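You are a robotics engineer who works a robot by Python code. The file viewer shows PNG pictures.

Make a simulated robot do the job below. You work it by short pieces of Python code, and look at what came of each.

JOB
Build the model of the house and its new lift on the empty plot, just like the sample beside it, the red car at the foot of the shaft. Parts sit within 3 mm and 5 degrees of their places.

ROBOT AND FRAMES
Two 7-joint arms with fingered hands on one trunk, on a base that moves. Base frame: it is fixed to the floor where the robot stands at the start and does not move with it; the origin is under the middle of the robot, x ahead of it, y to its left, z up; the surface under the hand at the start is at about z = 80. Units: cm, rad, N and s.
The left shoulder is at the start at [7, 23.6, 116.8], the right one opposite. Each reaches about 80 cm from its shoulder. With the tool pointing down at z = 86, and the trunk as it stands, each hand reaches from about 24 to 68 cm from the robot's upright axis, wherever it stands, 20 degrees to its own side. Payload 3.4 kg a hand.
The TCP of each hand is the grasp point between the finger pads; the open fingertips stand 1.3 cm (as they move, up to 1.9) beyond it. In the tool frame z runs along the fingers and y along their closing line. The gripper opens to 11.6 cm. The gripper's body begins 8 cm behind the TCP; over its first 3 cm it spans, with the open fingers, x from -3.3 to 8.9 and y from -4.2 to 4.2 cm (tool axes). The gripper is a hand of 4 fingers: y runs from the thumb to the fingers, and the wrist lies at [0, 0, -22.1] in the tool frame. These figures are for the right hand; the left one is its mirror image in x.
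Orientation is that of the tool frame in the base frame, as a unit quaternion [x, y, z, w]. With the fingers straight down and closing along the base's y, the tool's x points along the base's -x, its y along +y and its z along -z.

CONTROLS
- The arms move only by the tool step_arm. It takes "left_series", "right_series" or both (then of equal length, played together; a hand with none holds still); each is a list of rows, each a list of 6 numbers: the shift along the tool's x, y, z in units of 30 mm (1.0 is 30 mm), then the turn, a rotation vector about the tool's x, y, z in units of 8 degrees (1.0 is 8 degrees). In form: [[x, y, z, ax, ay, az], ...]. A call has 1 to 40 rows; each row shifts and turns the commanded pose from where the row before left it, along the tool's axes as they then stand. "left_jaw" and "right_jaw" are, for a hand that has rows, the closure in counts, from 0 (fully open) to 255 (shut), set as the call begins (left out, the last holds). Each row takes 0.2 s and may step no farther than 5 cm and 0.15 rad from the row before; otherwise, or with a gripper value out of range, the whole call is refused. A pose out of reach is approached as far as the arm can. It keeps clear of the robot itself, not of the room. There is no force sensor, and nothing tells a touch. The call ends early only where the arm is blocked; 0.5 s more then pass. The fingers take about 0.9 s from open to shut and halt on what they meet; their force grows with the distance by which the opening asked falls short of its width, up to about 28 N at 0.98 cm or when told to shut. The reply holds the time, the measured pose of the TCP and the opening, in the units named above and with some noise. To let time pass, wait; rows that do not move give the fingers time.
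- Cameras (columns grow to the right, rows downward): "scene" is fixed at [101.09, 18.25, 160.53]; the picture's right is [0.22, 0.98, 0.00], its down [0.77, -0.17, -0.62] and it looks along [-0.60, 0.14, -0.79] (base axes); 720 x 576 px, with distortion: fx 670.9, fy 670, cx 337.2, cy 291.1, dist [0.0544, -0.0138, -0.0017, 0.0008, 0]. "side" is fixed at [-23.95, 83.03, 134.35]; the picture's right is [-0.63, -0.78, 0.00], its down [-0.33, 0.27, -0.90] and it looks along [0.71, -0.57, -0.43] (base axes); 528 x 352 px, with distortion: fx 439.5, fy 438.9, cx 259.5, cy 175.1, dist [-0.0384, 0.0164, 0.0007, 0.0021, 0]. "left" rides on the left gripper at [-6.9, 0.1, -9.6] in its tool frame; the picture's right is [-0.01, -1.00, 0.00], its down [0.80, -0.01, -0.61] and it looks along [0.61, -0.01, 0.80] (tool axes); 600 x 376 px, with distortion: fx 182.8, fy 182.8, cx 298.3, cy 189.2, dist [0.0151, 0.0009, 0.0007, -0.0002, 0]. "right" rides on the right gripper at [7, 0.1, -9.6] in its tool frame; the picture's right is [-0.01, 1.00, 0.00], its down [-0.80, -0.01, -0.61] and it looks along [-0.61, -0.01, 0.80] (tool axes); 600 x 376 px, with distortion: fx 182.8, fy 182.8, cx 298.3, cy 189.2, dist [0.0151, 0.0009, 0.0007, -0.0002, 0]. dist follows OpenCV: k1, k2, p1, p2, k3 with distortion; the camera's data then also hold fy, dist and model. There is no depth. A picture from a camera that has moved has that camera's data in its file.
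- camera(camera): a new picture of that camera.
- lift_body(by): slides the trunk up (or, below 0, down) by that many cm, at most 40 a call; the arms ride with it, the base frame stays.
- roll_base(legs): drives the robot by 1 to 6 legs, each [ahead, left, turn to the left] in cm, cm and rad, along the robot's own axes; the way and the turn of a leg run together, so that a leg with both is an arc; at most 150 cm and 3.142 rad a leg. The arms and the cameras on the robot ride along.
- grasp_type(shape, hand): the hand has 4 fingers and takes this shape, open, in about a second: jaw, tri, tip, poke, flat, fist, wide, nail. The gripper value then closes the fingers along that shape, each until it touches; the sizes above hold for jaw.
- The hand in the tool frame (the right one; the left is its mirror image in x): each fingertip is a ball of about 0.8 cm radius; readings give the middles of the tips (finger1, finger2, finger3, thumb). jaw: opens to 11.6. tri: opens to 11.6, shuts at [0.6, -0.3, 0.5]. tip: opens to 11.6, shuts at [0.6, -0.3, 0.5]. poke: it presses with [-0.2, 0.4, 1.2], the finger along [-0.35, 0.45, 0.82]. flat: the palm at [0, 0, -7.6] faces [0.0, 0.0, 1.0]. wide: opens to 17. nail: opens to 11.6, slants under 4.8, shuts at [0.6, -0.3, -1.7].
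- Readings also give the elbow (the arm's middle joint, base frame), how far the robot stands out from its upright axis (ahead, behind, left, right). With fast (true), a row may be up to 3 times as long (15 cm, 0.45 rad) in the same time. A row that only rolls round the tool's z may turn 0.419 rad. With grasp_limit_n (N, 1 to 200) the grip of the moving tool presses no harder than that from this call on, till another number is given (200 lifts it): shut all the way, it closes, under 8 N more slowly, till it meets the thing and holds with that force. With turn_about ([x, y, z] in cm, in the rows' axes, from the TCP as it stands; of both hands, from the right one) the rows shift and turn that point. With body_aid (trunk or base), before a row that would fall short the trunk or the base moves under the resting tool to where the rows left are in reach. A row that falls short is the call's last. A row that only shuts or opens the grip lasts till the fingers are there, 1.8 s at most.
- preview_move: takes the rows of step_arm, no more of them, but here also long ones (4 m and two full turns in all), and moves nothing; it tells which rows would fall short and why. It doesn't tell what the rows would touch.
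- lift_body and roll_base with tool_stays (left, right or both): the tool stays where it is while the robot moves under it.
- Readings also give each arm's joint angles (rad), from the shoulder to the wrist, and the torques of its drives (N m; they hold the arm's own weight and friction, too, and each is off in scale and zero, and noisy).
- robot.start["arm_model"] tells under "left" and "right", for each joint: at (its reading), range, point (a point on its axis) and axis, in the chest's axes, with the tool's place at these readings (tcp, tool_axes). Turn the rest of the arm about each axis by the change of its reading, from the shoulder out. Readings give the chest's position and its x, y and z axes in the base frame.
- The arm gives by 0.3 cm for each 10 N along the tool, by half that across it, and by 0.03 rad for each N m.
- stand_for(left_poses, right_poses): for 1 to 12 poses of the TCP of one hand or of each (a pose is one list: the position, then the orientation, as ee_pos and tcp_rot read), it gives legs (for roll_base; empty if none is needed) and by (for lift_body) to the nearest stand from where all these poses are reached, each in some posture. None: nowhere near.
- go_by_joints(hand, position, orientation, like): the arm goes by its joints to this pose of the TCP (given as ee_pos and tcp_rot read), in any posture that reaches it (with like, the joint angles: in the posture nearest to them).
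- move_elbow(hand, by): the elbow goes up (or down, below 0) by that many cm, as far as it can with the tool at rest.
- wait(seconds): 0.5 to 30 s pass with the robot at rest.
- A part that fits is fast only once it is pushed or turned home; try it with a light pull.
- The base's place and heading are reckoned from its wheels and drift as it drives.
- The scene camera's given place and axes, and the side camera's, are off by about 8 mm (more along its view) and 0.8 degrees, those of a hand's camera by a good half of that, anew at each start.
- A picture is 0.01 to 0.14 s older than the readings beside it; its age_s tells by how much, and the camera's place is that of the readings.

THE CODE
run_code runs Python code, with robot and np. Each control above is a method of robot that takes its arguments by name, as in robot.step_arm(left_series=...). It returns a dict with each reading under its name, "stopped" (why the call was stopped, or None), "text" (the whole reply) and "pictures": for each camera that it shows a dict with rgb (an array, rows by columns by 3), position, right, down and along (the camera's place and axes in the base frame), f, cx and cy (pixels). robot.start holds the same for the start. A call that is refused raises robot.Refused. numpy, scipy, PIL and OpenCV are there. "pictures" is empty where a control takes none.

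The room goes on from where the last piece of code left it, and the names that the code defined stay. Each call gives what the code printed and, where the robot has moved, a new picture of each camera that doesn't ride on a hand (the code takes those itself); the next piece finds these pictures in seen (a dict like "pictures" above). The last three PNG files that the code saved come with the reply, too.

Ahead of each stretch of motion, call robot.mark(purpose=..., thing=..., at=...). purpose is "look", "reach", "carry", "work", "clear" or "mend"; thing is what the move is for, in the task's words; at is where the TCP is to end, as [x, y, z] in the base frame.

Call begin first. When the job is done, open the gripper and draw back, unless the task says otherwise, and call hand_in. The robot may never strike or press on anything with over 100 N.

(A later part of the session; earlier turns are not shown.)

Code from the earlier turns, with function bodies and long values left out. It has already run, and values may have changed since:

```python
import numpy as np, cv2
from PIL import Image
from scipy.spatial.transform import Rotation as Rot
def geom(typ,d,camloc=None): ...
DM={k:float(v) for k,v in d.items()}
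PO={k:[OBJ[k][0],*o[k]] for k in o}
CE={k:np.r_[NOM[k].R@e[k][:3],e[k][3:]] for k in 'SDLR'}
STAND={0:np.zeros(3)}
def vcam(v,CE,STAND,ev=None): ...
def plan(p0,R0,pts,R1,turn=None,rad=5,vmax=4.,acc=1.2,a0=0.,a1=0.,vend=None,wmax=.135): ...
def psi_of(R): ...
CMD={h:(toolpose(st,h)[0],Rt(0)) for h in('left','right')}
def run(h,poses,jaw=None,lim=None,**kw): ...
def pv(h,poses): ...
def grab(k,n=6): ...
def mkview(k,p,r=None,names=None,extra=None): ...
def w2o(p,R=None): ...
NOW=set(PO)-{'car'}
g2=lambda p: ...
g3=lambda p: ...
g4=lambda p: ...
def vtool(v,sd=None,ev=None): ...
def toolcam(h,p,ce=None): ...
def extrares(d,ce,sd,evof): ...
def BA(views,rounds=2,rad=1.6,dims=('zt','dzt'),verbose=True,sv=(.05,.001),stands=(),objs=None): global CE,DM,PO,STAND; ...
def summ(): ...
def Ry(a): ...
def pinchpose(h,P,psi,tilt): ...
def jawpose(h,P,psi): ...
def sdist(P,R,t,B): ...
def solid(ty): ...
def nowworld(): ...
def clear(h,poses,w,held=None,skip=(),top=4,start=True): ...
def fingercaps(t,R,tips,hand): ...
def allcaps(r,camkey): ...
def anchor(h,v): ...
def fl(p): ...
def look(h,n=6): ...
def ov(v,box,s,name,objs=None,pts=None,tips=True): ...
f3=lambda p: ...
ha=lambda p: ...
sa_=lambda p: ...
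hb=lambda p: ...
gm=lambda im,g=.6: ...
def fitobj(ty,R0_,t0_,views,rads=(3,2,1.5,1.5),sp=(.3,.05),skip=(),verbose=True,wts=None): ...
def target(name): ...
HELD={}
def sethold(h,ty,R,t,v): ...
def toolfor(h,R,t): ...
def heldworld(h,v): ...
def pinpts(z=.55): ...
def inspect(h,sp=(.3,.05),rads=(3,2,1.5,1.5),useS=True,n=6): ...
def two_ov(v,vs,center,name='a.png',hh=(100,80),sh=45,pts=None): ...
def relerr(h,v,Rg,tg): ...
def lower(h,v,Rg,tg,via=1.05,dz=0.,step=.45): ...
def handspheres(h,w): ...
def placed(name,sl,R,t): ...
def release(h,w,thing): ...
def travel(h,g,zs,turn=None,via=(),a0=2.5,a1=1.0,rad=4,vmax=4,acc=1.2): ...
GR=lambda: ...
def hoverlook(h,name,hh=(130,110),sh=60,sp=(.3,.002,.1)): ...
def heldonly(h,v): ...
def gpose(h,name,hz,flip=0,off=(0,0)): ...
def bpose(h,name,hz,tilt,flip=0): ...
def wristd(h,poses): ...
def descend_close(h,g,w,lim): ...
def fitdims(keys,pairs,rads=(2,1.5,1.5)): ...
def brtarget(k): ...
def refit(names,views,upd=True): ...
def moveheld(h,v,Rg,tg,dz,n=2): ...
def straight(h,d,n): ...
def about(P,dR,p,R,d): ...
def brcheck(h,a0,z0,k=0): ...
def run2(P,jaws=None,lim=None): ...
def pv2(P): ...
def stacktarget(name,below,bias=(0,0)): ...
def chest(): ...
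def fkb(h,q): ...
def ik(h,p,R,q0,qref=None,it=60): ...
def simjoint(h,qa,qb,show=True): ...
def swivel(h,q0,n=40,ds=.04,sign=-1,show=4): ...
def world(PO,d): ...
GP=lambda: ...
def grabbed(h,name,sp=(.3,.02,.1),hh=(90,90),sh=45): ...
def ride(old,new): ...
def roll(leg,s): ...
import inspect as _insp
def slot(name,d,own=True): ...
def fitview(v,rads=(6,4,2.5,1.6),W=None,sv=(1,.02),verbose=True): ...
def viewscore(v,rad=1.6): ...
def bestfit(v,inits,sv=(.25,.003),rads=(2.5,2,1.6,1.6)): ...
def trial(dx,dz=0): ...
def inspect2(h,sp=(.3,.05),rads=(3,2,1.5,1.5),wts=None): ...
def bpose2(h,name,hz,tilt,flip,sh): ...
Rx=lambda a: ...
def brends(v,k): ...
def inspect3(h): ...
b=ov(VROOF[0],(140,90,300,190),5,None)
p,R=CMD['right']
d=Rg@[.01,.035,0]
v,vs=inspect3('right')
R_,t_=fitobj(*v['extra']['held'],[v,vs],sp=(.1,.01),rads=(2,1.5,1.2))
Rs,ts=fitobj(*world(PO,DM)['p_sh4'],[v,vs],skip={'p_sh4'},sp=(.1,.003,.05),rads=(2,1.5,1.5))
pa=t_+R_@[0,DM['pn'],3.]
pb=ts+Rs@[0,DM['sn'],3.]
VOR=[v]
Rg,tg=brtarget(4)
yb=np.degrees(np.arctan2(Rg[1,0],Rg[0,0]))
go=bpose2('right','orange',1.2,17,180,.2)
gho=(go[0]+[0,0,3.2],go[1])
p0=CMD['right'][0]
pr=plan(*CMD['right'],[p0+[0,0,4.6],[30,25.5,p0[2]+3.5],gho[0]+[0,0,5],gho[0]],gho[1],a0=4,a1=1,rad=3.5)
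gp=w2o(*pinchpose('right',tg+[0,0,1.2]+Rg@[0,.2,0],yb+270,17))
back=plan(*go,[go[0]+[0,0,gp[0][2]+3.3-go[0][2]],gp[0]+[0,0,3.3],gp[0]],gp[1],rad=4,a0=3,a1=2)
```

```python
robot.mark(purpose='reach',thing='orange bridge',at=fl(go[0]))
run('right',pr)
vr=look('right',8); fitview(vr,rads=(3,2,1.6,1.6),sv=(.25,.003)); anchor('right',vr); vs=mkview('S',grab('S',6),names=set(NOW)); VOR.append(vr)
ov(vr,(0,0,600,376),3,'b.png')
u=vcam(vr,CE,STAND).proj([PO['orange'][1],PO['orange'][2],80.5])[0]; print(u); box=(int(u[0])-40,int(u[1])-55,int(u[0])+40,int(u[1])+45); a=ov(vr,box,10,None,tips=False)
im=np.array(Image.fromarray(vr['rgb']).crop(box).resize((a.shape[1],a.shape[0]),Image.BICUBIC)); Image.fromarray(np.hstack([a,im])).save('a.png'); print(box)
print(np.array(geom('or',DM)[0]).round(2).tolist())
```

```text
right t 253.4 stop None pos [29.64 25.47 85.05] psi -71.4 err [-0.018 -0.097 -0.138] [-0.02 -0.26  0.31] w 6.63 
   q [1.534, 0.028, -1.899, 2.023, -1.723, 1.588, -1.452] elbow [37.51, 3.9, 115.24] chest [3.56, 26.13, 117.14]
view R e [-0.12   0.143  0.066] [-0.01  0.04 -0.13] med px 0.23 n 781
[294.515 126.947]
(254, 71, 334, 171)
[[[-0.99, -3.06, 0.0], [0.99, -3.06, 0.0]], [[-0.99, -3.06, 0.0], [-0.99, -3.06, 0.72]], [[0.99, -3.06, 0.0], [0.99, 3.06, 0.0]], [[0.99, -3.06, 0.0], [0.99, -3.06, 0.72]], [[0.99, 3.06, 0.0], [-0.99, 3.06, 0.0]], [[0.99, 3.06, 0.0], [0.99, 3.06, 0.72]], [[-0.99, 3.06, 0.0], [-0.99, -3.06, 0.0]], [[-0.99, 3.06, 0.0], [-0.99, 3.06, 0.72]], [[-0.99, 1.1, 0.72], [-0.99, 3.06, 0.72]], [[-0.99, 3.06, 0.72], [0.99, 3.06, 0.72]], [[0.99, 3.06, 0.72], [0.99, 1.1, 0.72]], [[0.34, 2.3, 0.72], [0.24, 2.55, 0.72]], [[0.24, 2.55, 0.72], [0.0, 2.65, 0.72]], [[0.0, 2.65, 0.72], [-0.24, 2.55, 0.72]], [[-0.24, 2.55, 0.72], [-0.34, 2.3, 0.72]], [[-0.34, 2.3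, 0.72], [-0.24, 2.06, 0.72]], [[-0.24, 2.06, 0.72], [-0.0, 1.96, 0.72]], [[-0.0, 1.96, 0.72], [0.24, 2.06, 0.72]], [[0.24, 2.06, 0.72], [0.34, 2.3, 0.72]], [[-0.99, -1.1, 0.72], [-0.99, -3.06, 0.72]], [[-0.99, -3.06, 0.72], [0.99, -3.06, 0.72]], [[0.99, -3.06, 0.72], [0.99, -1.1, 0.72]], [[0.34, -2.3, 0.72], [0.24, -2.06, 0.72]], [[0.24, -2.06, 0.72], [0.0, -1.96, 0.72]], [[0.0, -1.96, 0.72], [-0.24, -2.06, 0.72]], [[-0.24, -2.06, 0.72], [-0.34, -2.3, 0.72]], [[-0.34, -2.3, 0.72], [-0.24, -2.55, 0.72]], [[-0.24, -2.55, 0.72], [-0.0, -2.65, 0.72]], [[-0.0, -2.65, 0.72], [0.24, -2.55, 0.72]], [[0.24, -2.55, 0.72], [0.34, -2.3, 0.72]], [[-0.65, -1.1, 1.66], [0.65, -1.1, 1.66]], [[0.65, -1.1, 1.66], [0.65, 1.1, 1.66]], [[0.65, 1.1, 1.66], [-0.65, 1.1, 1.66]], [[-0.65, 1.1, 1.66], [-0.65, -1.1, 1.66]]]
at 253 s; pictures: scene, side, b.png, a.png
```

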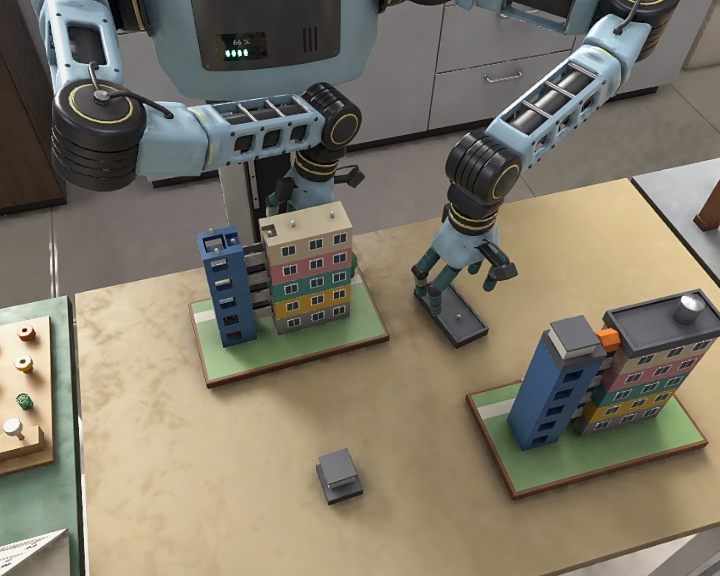

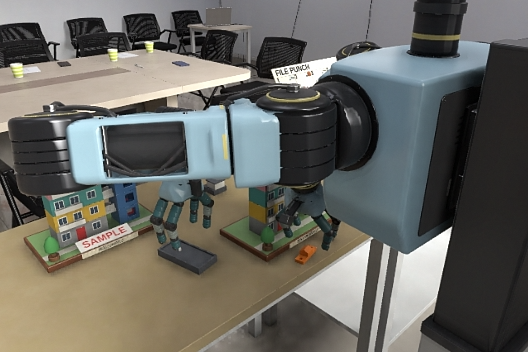

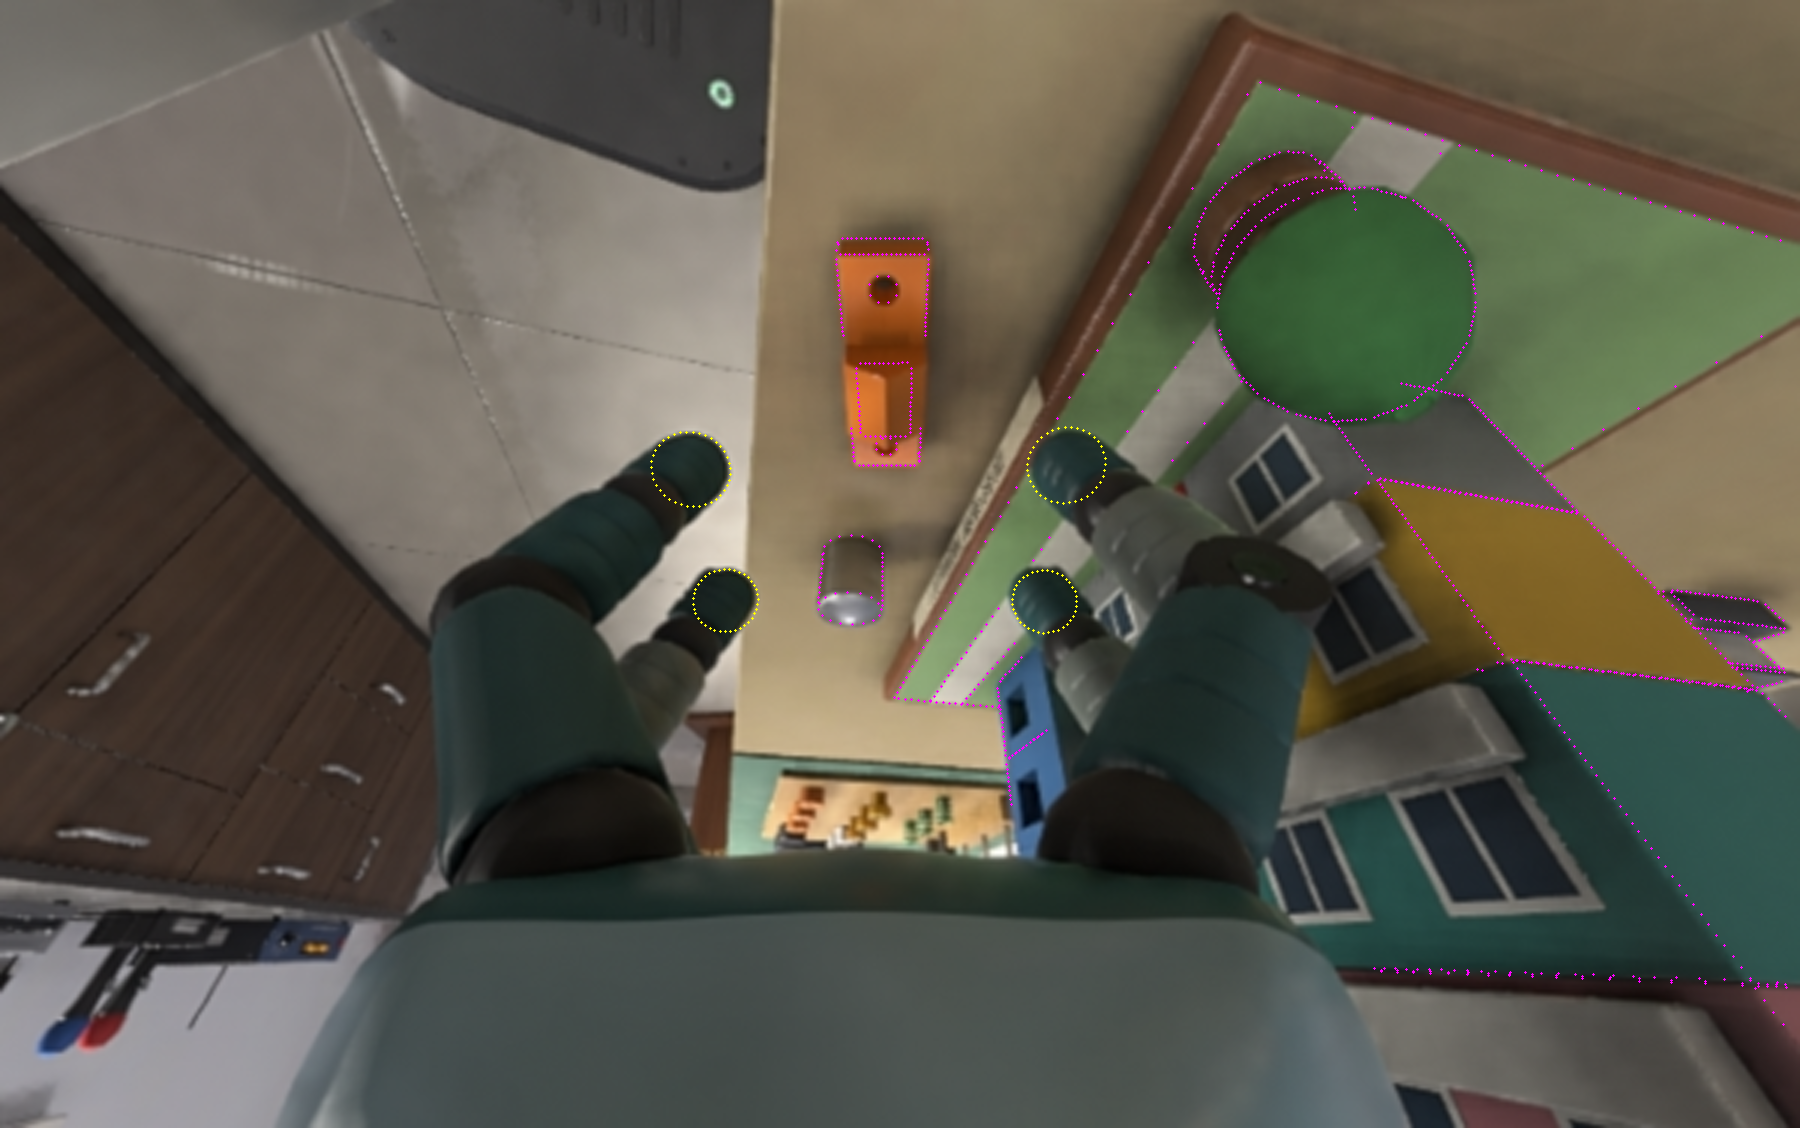

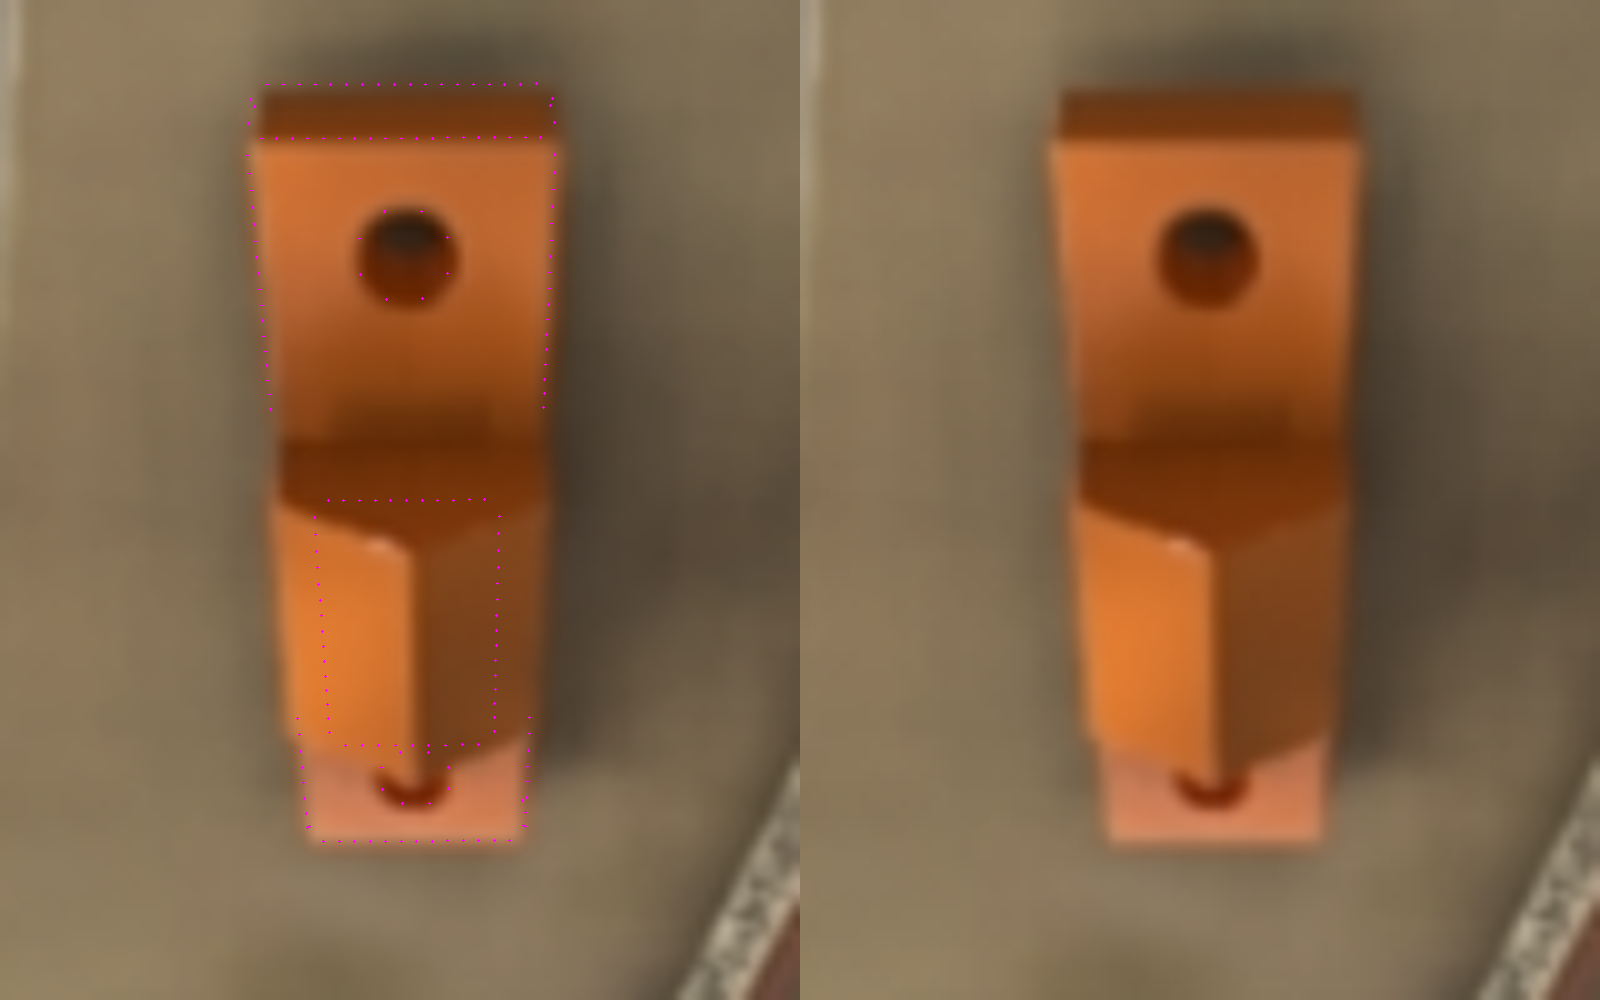

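```python
_geom0=geom; print(type(_geom0('or',DM)[0]),type(_geom0('or',DM)[1]))
DM.update(OE=1.62,OR=2.15,OL=2.2,OB=6.1,OD=.72,OX=1.97)
def geom(ty,d):
    if ty!='or' or 'OE' not in d: return _geom0(ty,d)
    E,B=_geom0(ty,{**d,'BL':d['OB'],'BH':d['OD'],'BW':d['OX']}); w=d['OX']/2; l=d['OL']/2; e=d['OE']; r=d['OR']; h=d['OD']; X=[]
    for s in(1,-1):
        X+=[[[-w,s*l,h],[w,s*l,h]],[[-w,s*l,e],[0,s*l,r]],[[0,s*l,r],[w,s*l,e]],[[s*w,-l,e],[s*w,l,e]],[[s*w,l,h],[s*w,l,e]],[[s*w,-l,h],[s*w,-l,e]]]
    X+=[[[0,-l,r],[0,l,r]]]
    E2=np.vstack([np.array(E)[:30],np.array(X,float)]); B2=[tuple(B[0]),(-w,w,-l,l,0,e),(-w/2,w/2,-l,l,0,(e+r)/2-.02),(-w/6,w/6,-l,l,0,r-(r-e)/6-.02)]
    return E2,(np.array(B2) if isinstance(B,np.ndarray) else B2)
vr['skip']=set()
fitdims(['OE','OR','OL','OB','OD','OX'],[(vr,'orange'),(VOR[0],'orange')],rads=(2,1.5,1.5,1.2)); print(PO['orange'])
a=ov(vr,box,10,None,tips=False); u=vcam(VOR[0],CE,STAND).proj([PO['orange'][1],PO['orange'][2],80.5])[0]; b=ov(VOR[0],(u[0]-25,u[1]-33,u[0]+25,u[1]+33),15,None,tips=False)
Image.fromarray(np.hstack([a[:990],b[:990]])).save('a.png')
fitobj(*world(PO,DM)['orange'],[vr],skip={'orange'},sp=(.3,.002,.1))
```

```text
<class 'numpy.ndarray'> <class 'numpy.ndarray'>
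Traceback (most recent call last):
  File "code157", line 13, in <module>
    fitdims(['OE','OR','OL','OB','OD','OX'],[(vr,'orange'),(VOR[0],'orange')],rads=(2,1.5,1.5,1.2)); print(PO['orange'])
    ~~~~~~~^^^^^^^^^^^^^^^^^^^^^^^^^^^^^^^^^^^^^^^^^^^^^^^^^^^^^^^^^^^^^^^^^^^^^^^^^^^^^^^^^^^^^^^^
  File "code50", line 7, in fitdims
    c=vcam(v,CE,STAND); ob=present(v,W); ob[n]=W[n]; M.append((c,n,sample(c,v['img'],ob,DM,want={n},caps=v['caps'],rad=rad,step=1.5)[0].get(n)))
                                                                   ~~~~~~^^^^^^^^^^^^^^^^^^^^^^^^^^^^^^^^^^^^^^^^^^^^^^^^^^^^^^^^^^^
TypeError: geom() takes 2 positional arguments but 3 were given
at 253 s; pictures: none, as the robot has not moved
```

```python
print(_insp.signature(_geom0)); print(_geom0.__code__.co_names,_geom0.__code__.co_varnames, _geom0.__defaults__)
def geom(ty,d,*a,**k):
    if ty!='or' or 'OE' not in d: return _geom0(ty,d,*a,**k)
    E,B=_geom0(ty,{**d,'BL':d['OB'],'BH':d['OD'],'BW':d['OX']},*a,**k); w=d['OX']/2; l=d['OL']/2; e=d['OE']; r=d['OR']; h=d['OD']; X=[]
    for s in(1,-1):
        X+=[[[-w,s*l,h],[w,s*l,h]],[[-w,s*l,e],[0,s*l,r]],[[0,s*l,r],[w,s*l,e]],[[s*w,-l,e],[s*w,l,e]],[[s*w,l,h],[s*w,l,e]],[[s*w,-l,h],[s*w,-l,e]]]
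    X+=[[[0,-l,r],[0,l,r]]]
    return np.vstack([np.array(E)[:30],np.array(X,float)]),np.array([tuple(B[0]),(-w,w,-l,l,0,e),(-w/2,w/2,-l,l,0,(e+r)/2-.02),(-w/6,w/6,-l,l,0,r-(r-e)/6-.02)])
fitdims(['OE','OR','OL','OB','OD','OX'],[(vr,'orange'),(VOR[0],'orange')],rads=(2,1.5,1.5,1.2)); print(PO['orange'])
a=ov(vr,box,10,None,tips=False); u=vcam(VOR[0],CE,STAND).proj([PO['orange'][1],PO['orange'][2],80.5])[0].round(); b=ov(VOR[0],(u[0]-25,u[1]-33,u[0]+25,u[1]+33),15,None,tips=False)
Image.fromarray(np.hstack([a[:990],b[:990]])).save('a.png')
_=fitobj(*world(PO,DM)['orange'],[vr],skip={'orange'},sp=(.3,.002,.1))
```

```text
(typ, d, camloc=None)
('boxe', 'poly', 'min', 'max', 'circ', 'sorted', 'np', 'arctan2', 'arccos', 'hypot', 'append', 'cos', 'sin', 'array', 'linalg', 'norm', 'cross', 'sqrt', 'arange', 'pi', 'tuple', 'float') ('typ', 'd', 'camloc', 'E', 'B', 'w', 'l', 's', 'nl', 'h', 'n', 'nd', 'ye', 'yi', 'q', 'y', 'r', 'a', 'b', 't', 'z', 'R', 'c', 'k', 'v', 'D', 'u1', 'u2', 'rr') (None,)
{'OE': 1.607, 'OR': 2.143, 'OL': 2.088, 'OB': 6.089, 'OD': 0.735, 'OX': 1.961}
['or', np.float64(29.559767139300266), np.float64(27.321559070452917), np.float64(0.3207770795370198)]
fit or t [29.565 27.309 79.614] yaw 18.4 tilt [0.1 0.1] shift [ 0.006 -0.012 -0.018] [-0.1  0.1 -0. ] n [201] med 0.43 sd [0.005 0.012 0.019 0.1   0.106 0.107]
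at 253 s; pictures: a.png
```

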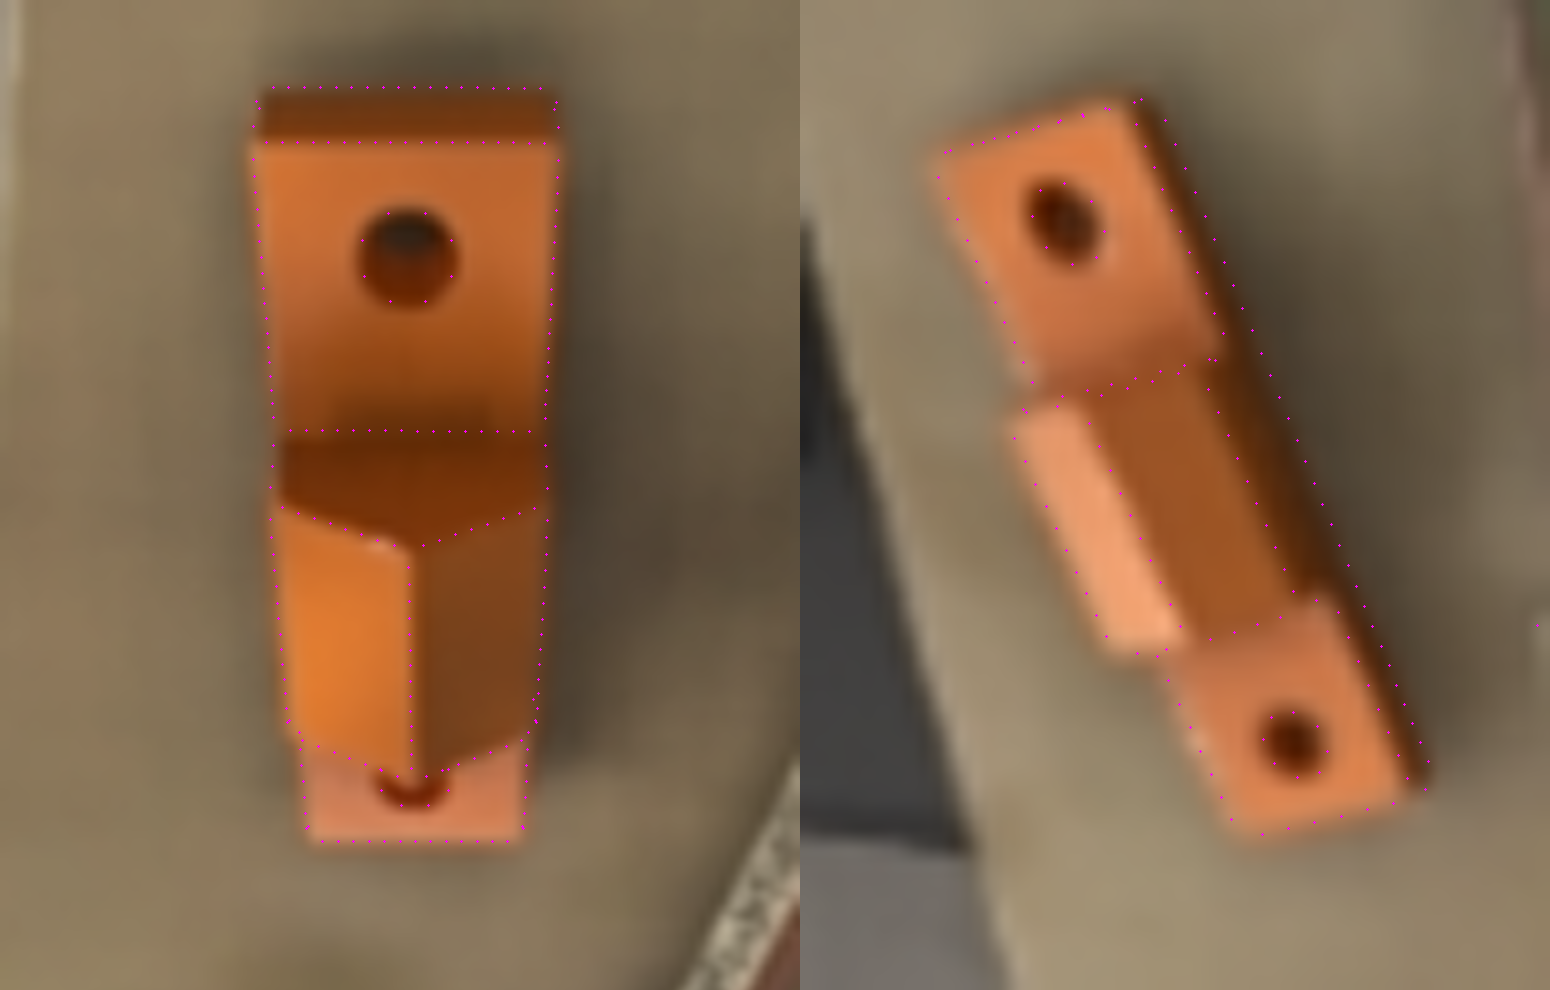

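```python
g=bpose2('right','orange',1.28,17,180,.2); clear('right',[g],3.1,start=False,top=5)
descend_close('right',g,3.1,9)
v,vs=grabbed('right','orange')
print(HELD['right'][2],np.degrees(Rot.from_matrix(HELD['right'][1]).as_euler('xyz')).round(1))
Rg,tg=brtarget(4)
gh=toolfor('right',Rg,tg+[0,0,1.5]); print(gh[0],psi_of(gh[1])); p0=CMD['right'][0]; zs=gh[0][2]+1.6
poses=plan(*CMD['right'],[[p0[0]-.3,p0[1]-.3,zs-6],[p0[0]+2,p0[1]-2,zs],[gh[0][0],gh[0][1],zs],gh[0]],gh[1],a0=6,a1=1,rad=3.5,acc=1.0)
wristd('right',poses); clear('right',poses,2,held=HELD['right'],start=False,top=8); pv('right',poses+[toolfor('right',Rg,tg)])
for w in (0,1.5,3.2): clear('right',[toolfor('right',Rg,tg)],w,start=False,top=2)
print(np.array([p for p,R in poses]).round(1))
```

```text
clear [('table', (0.19, 0)), ('plot', (0.51, 0)), ('orange', (0.54, 0)), ('p_tree', (0.89, 0)), ('p_st1', (2.28, 0))] of 1
right t 254.8 stop None pos [29.86 25.21 82.03] psi -71.8 err [ 0.2   -0.351 -0.038] [-0.14  0.06  0.23] w 3.01 
   q [1.487, 0.009, -1.967, 1.974, -1.778, 1.541, -1.454] elbow [37.23, 4.22, 113.9] chest [3.56, 26.13, 117.14]
right t 256.3 stop None pos [29.86 25.21 82.04] psi -71.8 err [ 0.2   -0.351 -0.028] [-0.14  0.06  0.23] w 1.21 
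   q [1.487, 0.01, -1.965, 1.974, -1.778, 1.541, -1.454] elbow [37.23, 4.22, 113.9] chest [3.56, 26.12, 117.14]
[[1.95, 1.76, 0.41], [-1.94, 0.85, 0.49], [-1.94, -0.92, 0.52], [1.87, -1.69, 0.52]]
view R e [-0.205  0.055 -0.026] [-0.02  0.04 -0.05] med px 0.22 n 432
fit or t [29.56  27.328 79.648] yaw 19.3 tilt [-0.5  0.4] shift [0.    0.007 0.016] [-0.4 -0.5  0.9] n [203, 0] med 0.45 sd [0.007 0.014 0.015 0.175 0.251 0.108]
[2.089 0.075 1.81 ] [-163.4    0.7   89.3]
pin spacing 4.647 yaw 5.29 vs nominal [-0.002  0.06   0.   ]
[ 41.576  17.257 103.344] -86.01033536760242
wrist distance 33.9 .. 38.3
clear [('p_sh4/part', (0.7, 11)), ('p_st4/part', (0.7, 11)), ('p_sh4', (1.13, 11)), ('table/part', (1.49, 0)), ('p_st4', (1.49, 11)), ('table', (1.62, 0)), ('p_tree', (1.66, 0)), ('plot', (1.78, 0))] of 13
preview 14 rows: every row is in reach
clear [('p_sh4', (0.37, 0)), ('p_st4', (0.61, 0))] of 1
clear [('p_sh4', (0.18, 0)), ('p_st4', (0.58, 0))] of 1
clear [('p_sh4', (0.18, 0)), ('p_st4', (0.55, 0))] of 1
[[ 29.6  25.5  82.7]
 [ 29.6  25.4  84.3]
 [ 29.6  25.4  86.9]
 [ 29.5  25.3  90.4]
 [ 29.4  25.3  94.2]
 [ 29.5  25.1  97.9]
 [ 30.3  24.4 101.5]
 [ 32.3  23.1 104.3]
 [ 35.3  21.2 104.9]
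 [ 38.2  19.4 104.9]
 [ 40.4  18.  104.8]
 [ 41.5  17.3 104. ]
 [ 41.6  17.3 103.3]]
at 256 s; pictures: scene, side, b.png
```

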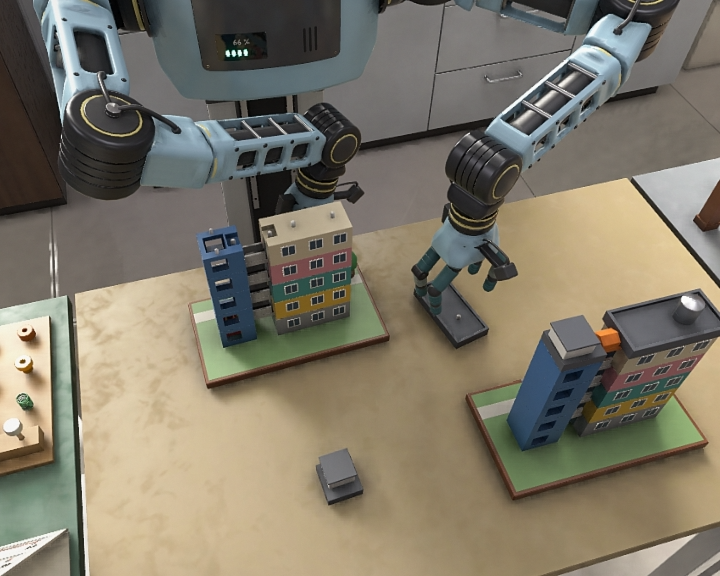

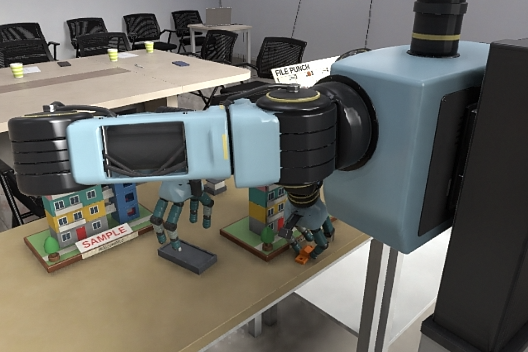

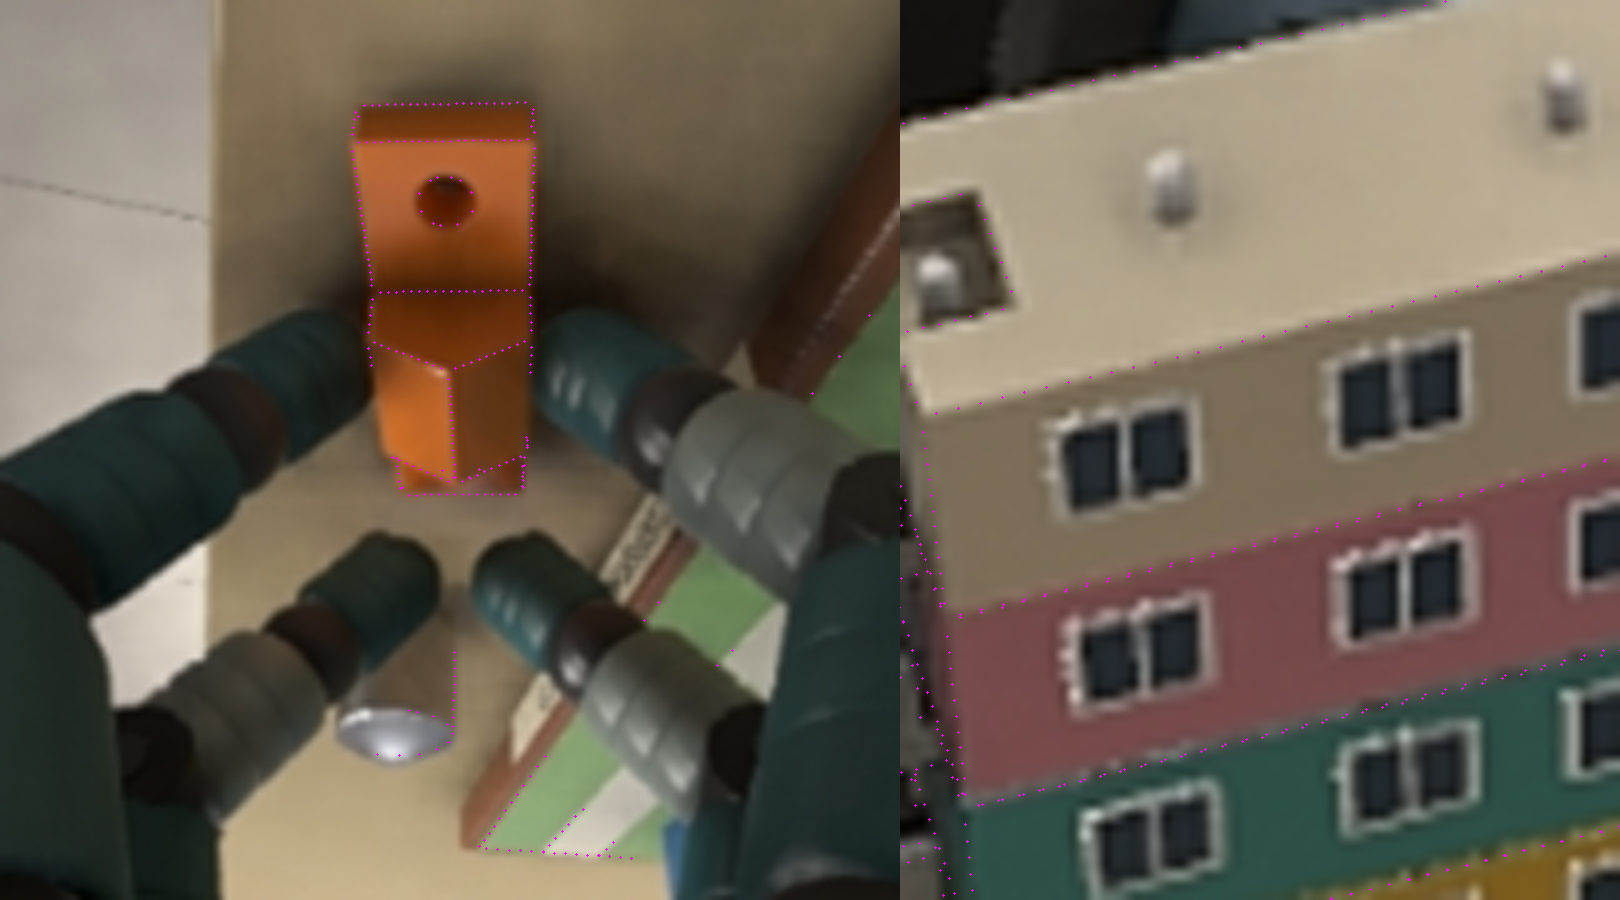

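```python
robot.mark(purpose='carry',thing='orange bridge',at=fl(toolfor('right',Rg,tg)[0]))
run('right',poses)
v,vs=inspect2('right',sp=(.1,.03,.03),rads=(2,1.5,1.5))
print('actual - commanded',w2o(*vtool(v))[0]-CMD['right'][0])
refit(['p_st4','p_sh4'],[v,vs],upd=False)
relerr('right',v,Rg,tg); two_ov(v,vs,tg+[0,0,1.],hh=(75,75),sh=35)
print(HELD['right'][2],np.degrees(Rot.from_matrix(HELD['right'][1]).as_euler('xyz')).round(1))
```

```text
right t 259.5 stop None pos [ 41.75  17.2  103.26] psi -85.6 err [ 0.174 -0.057 -0.084] [ 0.11 -0.05  0.38] w 0.92 
   q [2.005, 0.405, -1.758, 1.895, -1.253, 1.723, -1.799] elbow [33.86, -5.96, 127.55] chest [3.55, 26.06, 116.96]
165 [-0.124  0.077  0.184] [ 0.02  0.03 -0.04]
165 [-0.123  0.075  0.185] [ 0.03  0.03 -0.05]
165 [-0.124  0.077  0.184] [ 0.02  0.03 -0.04]
165 [-0.124  0.077  0.184] [ 0.02  0.03 -0.04]
fit or t [ 42.012  19.431 101.127] yaw 4.6 tilt [ 1.9 -0.4] shift [0.043 0.044 0.06 ] [ 0.3  1.9 -0.8] n [186, 37] med 0.42 sd [0.011 0.011 0.011 0.154 0.413 0.189]
actual - commanded [0.087 0.109 0.052]
fit st t [41.173 26.252 96.498] yaw 6.2 tilt [-0.1 -0. ] shift [ 0.002 -0.007 -0.014] [ 0.  -0.1  0.1] n [104, 152] med 0.3 sd [0.008 0.006 0.007 0.109 0.118 0.085]
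fit sh t [42.283 15.233 96.516] yaw 6.4 tilt [-0.1 -0.1] shift [ 0.007 -0.035  0.004] [ 0.1 -0.1  0.5] n [74, 140] med 0.47 sd [0.008 0.008 0.011 0.134 0.132 0.148]
part vs seat (seat axes): d [0.139 0.146 1.615] rot [ 0.57  1.87 -0.67]
[2.11  0.121 1.741] [-163.    -1.4   89.6]
at 260 s; pictures: scene, side, a.png
```

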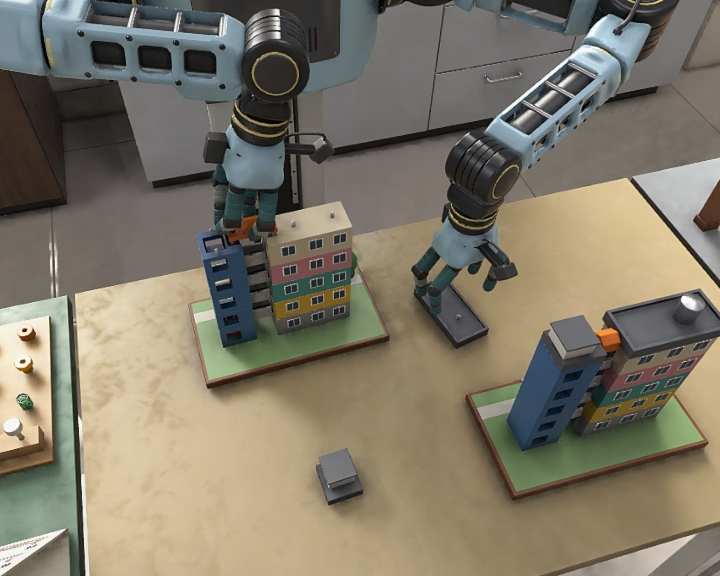

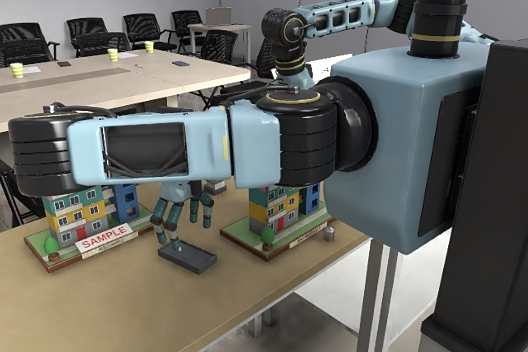

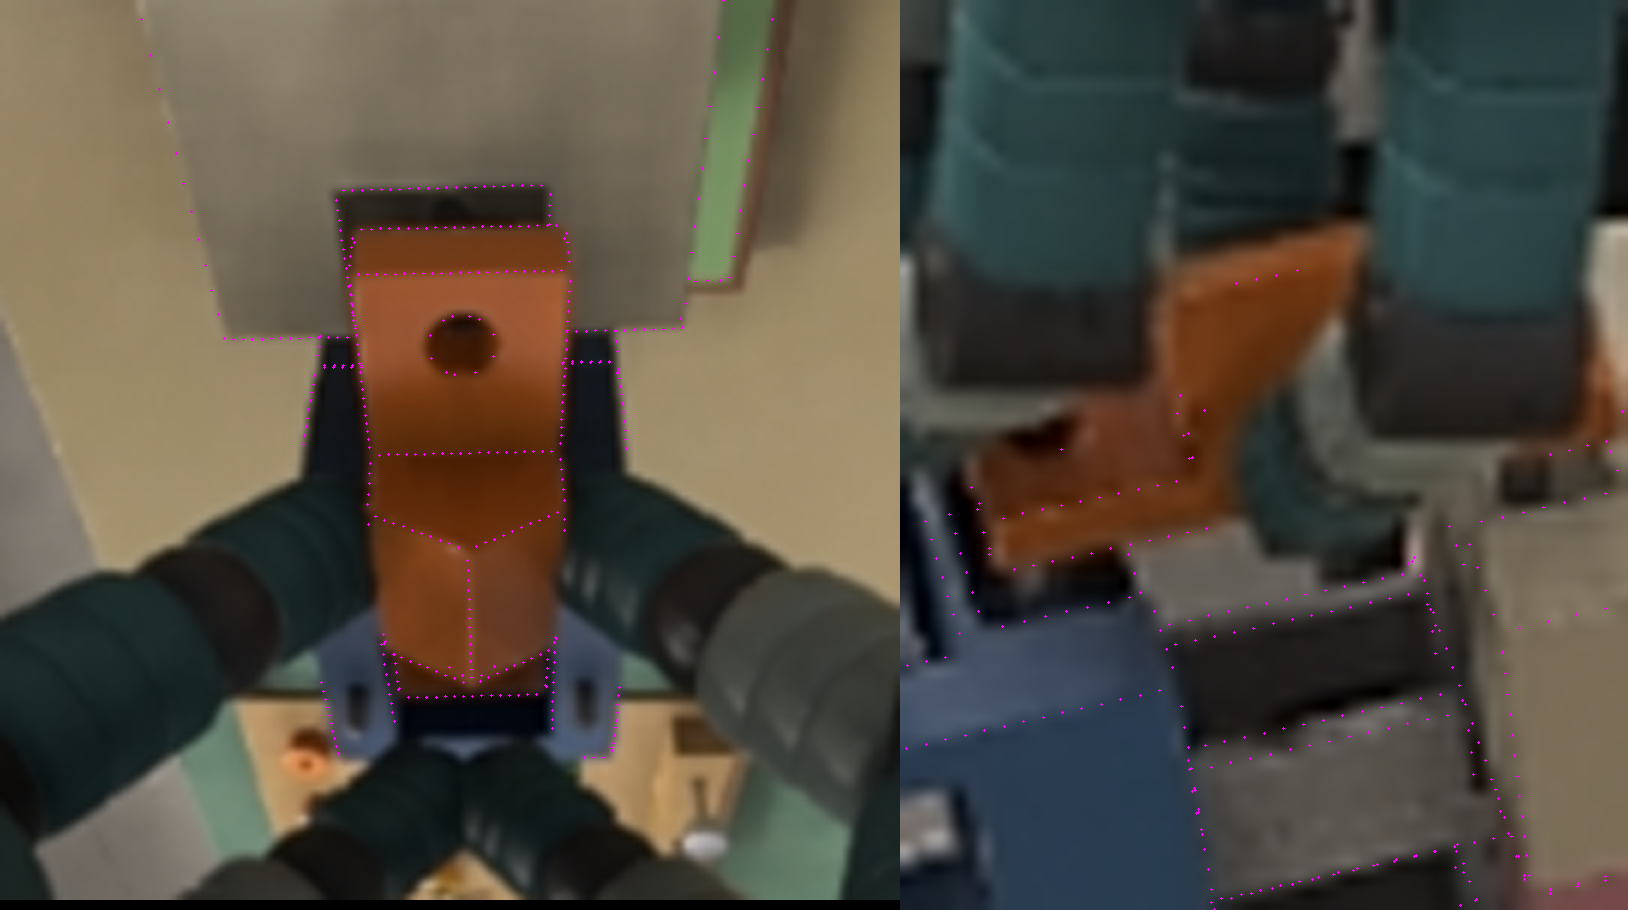

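```python
PO['p_st4'][1:4]=[41.172,26.255,np.radians(6.15)]; PO['p_sh4'][1:4]=[42.278,15.258,np.radians(5.95)]
Rg,tg=brtarget(4); Ryy=lambda a:Rot.from_rotvec([0,np.radians(a),0]).as_matrix()
moveheld('right',v,Rg@Rx(2.2)@Ryy(.5),tg+Rg@[0,.03,0],1.1)
v,vs=inspect2('right',sp=(.1,.03,.03),rads=(2,1.5,1.5))
print('actual - commanded',w2o(*vtool(v))[0]-CMD['right'][0])
refit(['p_st4','p_sh4'],[v,vs],upd=False); brends(v,4)
relerr('right',v,Rg,tg); two_ov(v,vs,tg+[0,0,1.],hh=(75,75),sh=35)
```

```text
pin spacing 4.653 yaw 5.26 vs nominal [-0.001  0.053  0.   ]
right t 260.4 stop None pos [ 41.57  16.94 102.76] psi -85.1 err [ 0.066 -0.223 -0.073] [-0.17  0.08  0.17] w 0.94 
   q [2.0, 0.44, -1.758, 1.944, -1.279, 1.689, -1.791] elbow [33.73, -7.15, 127.53] chest [3.56, 26.02, 116.96]
170 [0.005 0.026 0.129] [-0.02  0.21 -0.15]
170 [0.005 0.025 0.129] [-0.02  0.21 -0.15]
170 [0.005 0.025 0.129] [-0.02  0.21 -0.15]
170 [0.005 0.025 0.129] [-0.02  0.21 -0.15]
fit or t [ 41.889  19.21  100.618] yaw 5.0 tilt [ 0.9 -1.9] shift [-0.018  0.003  0.012] [-0.  -0.  -0.2] n [197, 31] med 0.47 sd [0.008 0.01  0.011 0.148 0.34  0.126]
actual - commanded [ 0.028 -0.081 -0.001]
fit st t [41.169 26.251 96.503] yaw 6.2 tilt [-0.  0.] shift [-0.003 -0.004 -0.009] [-0.  -0.   0.1] n [114, 160] med 0.32 sd [0.007 0.006 0.007 0.103 0.117 0.08 ]
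fit sh t [42.281 15.234 96.514] yaw 6.4 tilt [-0.1 -0.1] shift [ 0.003 -0.024  0.002] [ 0.1 -0.1  0.5] n [63, 137] med 0.49 sd [0.008 0.009 0.011 0.134 0.133 0.154]
p_st4 end of deck [ 0.019 -4.026  4.212] hole [ 0.004 -4.783  4.186]
p_sh4 end of deck [-0.027  0.916  3.999] hole [-0.015  1.673  4.025]
part vs seat (seat axes): d [-0.005 -0.055  1.106] rot [ 2.    0.74 -0.23]
at 260 s; pictures: scene, side, a.png
```

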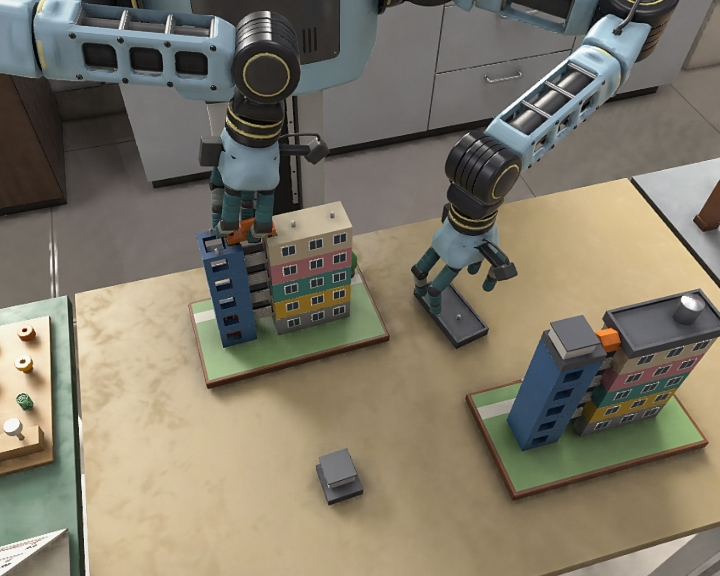

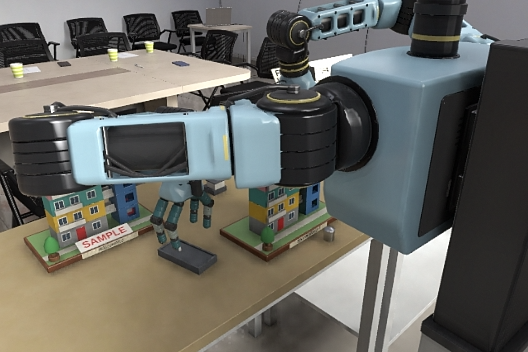

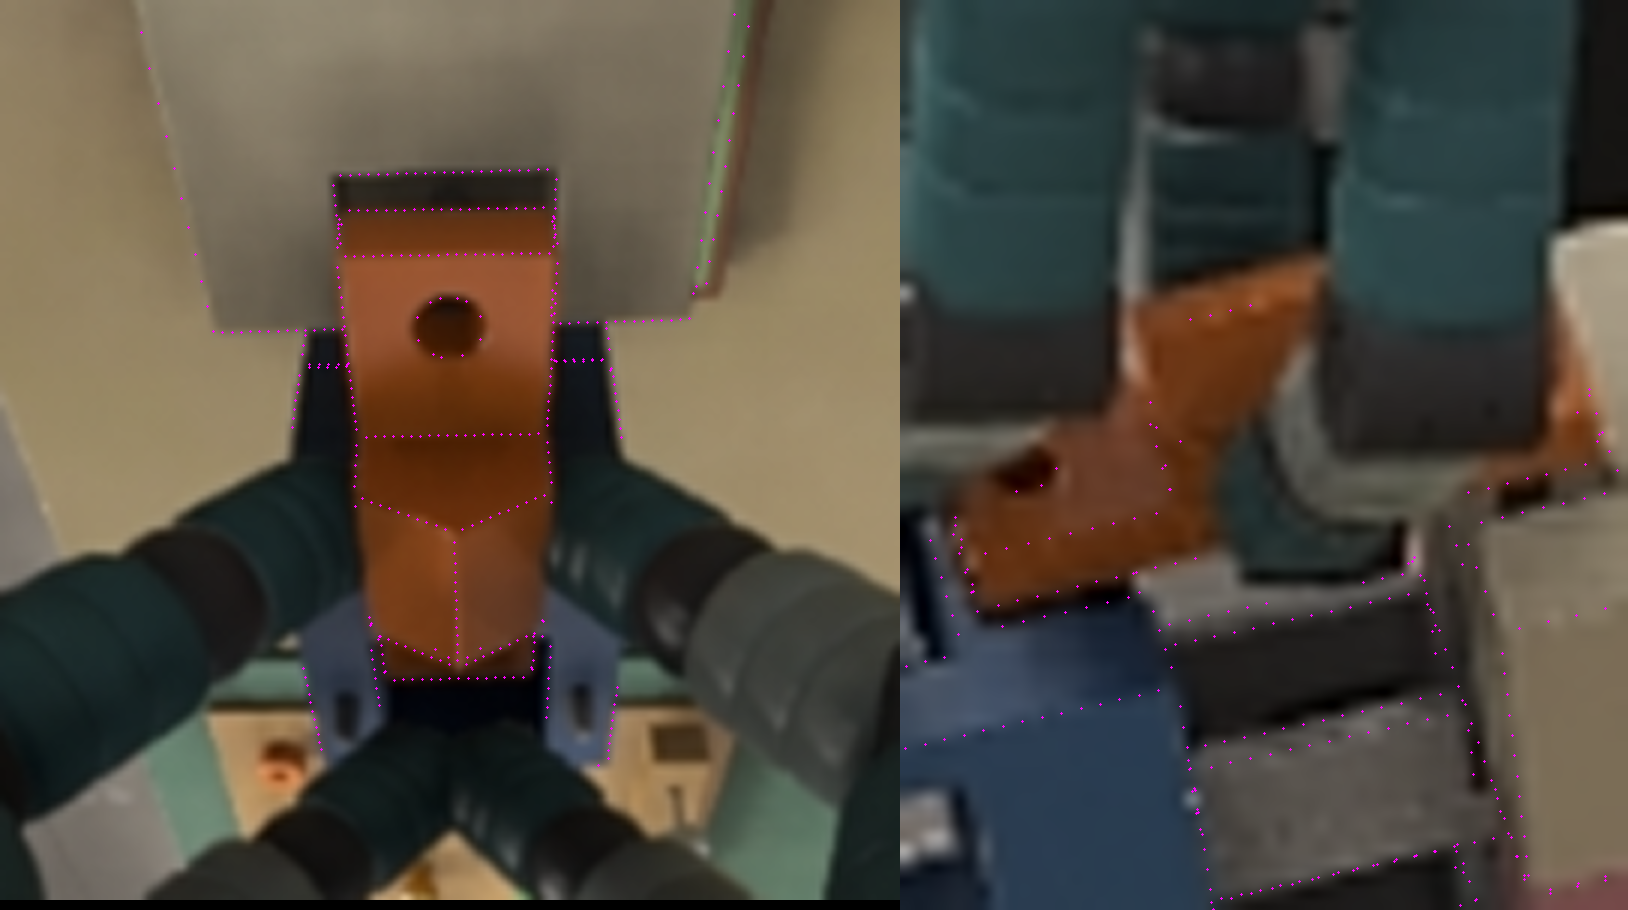

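```python
p,R=CMD['right']
run('right',[(p+Rg@[.01,.07,-.08],R),(p+Rg@[.01,.07,-.33],R)])
v,vs=inspect2('right',sp=(.1,.03,.03),rads=(2,1.5,1.5))
print('actual - commanded',w2o(*vtool(v))[0]-CMD['right'][0])
brends(v,4)
relerr('right',v,Rg,tg); two_ov(v,vs,tg+[0,0,1.],hh=(75,75),sh=35)
```

```text
right t 261.3 stop None pos [ 41.67  17.05 102.35] psi -85.1 err [ 0.163 -0.183 -0.153] [-0.17  0.08  0.17] w 0.94 
   q [1.995, 0.436, -1.761, 1.944, -1.286, 1.684, -1.789] elbow [33.92, -6.95, 126.99] chest [3.57, 26.05, 116.96]
150 [-0.052 -0.113  0.079] [ 0.    0.14 -0.17]
150 [-0.052 -0.113  0.079] [ 0.    0.14 -0.17]
150 [-0.052 -0.113  0.079] [ 0.    0.14 -0.17]
150 [-0.052 -0.113  0.079] [ 0.    0.14 -0.17]
fit or t [ 41.909  19.302 100.245] yaw 5.0 tilt [ 0.7 -1.6] shift [ 0.004 -0.005 -0.011] [-0.3 -0.1 -0.1] n [181, 30] med 0.55 sd [0.007 0.012 0.012 0.153 0.329 0.114]
actual - commanded [ 0.039 -0.056 -0.034]
p_st4 end of deck [ 0.048 -3.936  3.823] hole [ 0.034 -4.693  3.801]
p_sh4 end of deck [0.003 1.005 3.642] hole [0.016 1.762 3.664]
part vs seat (seat axes): d [0.024 0.035 0.733] rot [ 1.7   0.53 -0.22]
at 261 s; pictures: scene, side, a.png
```

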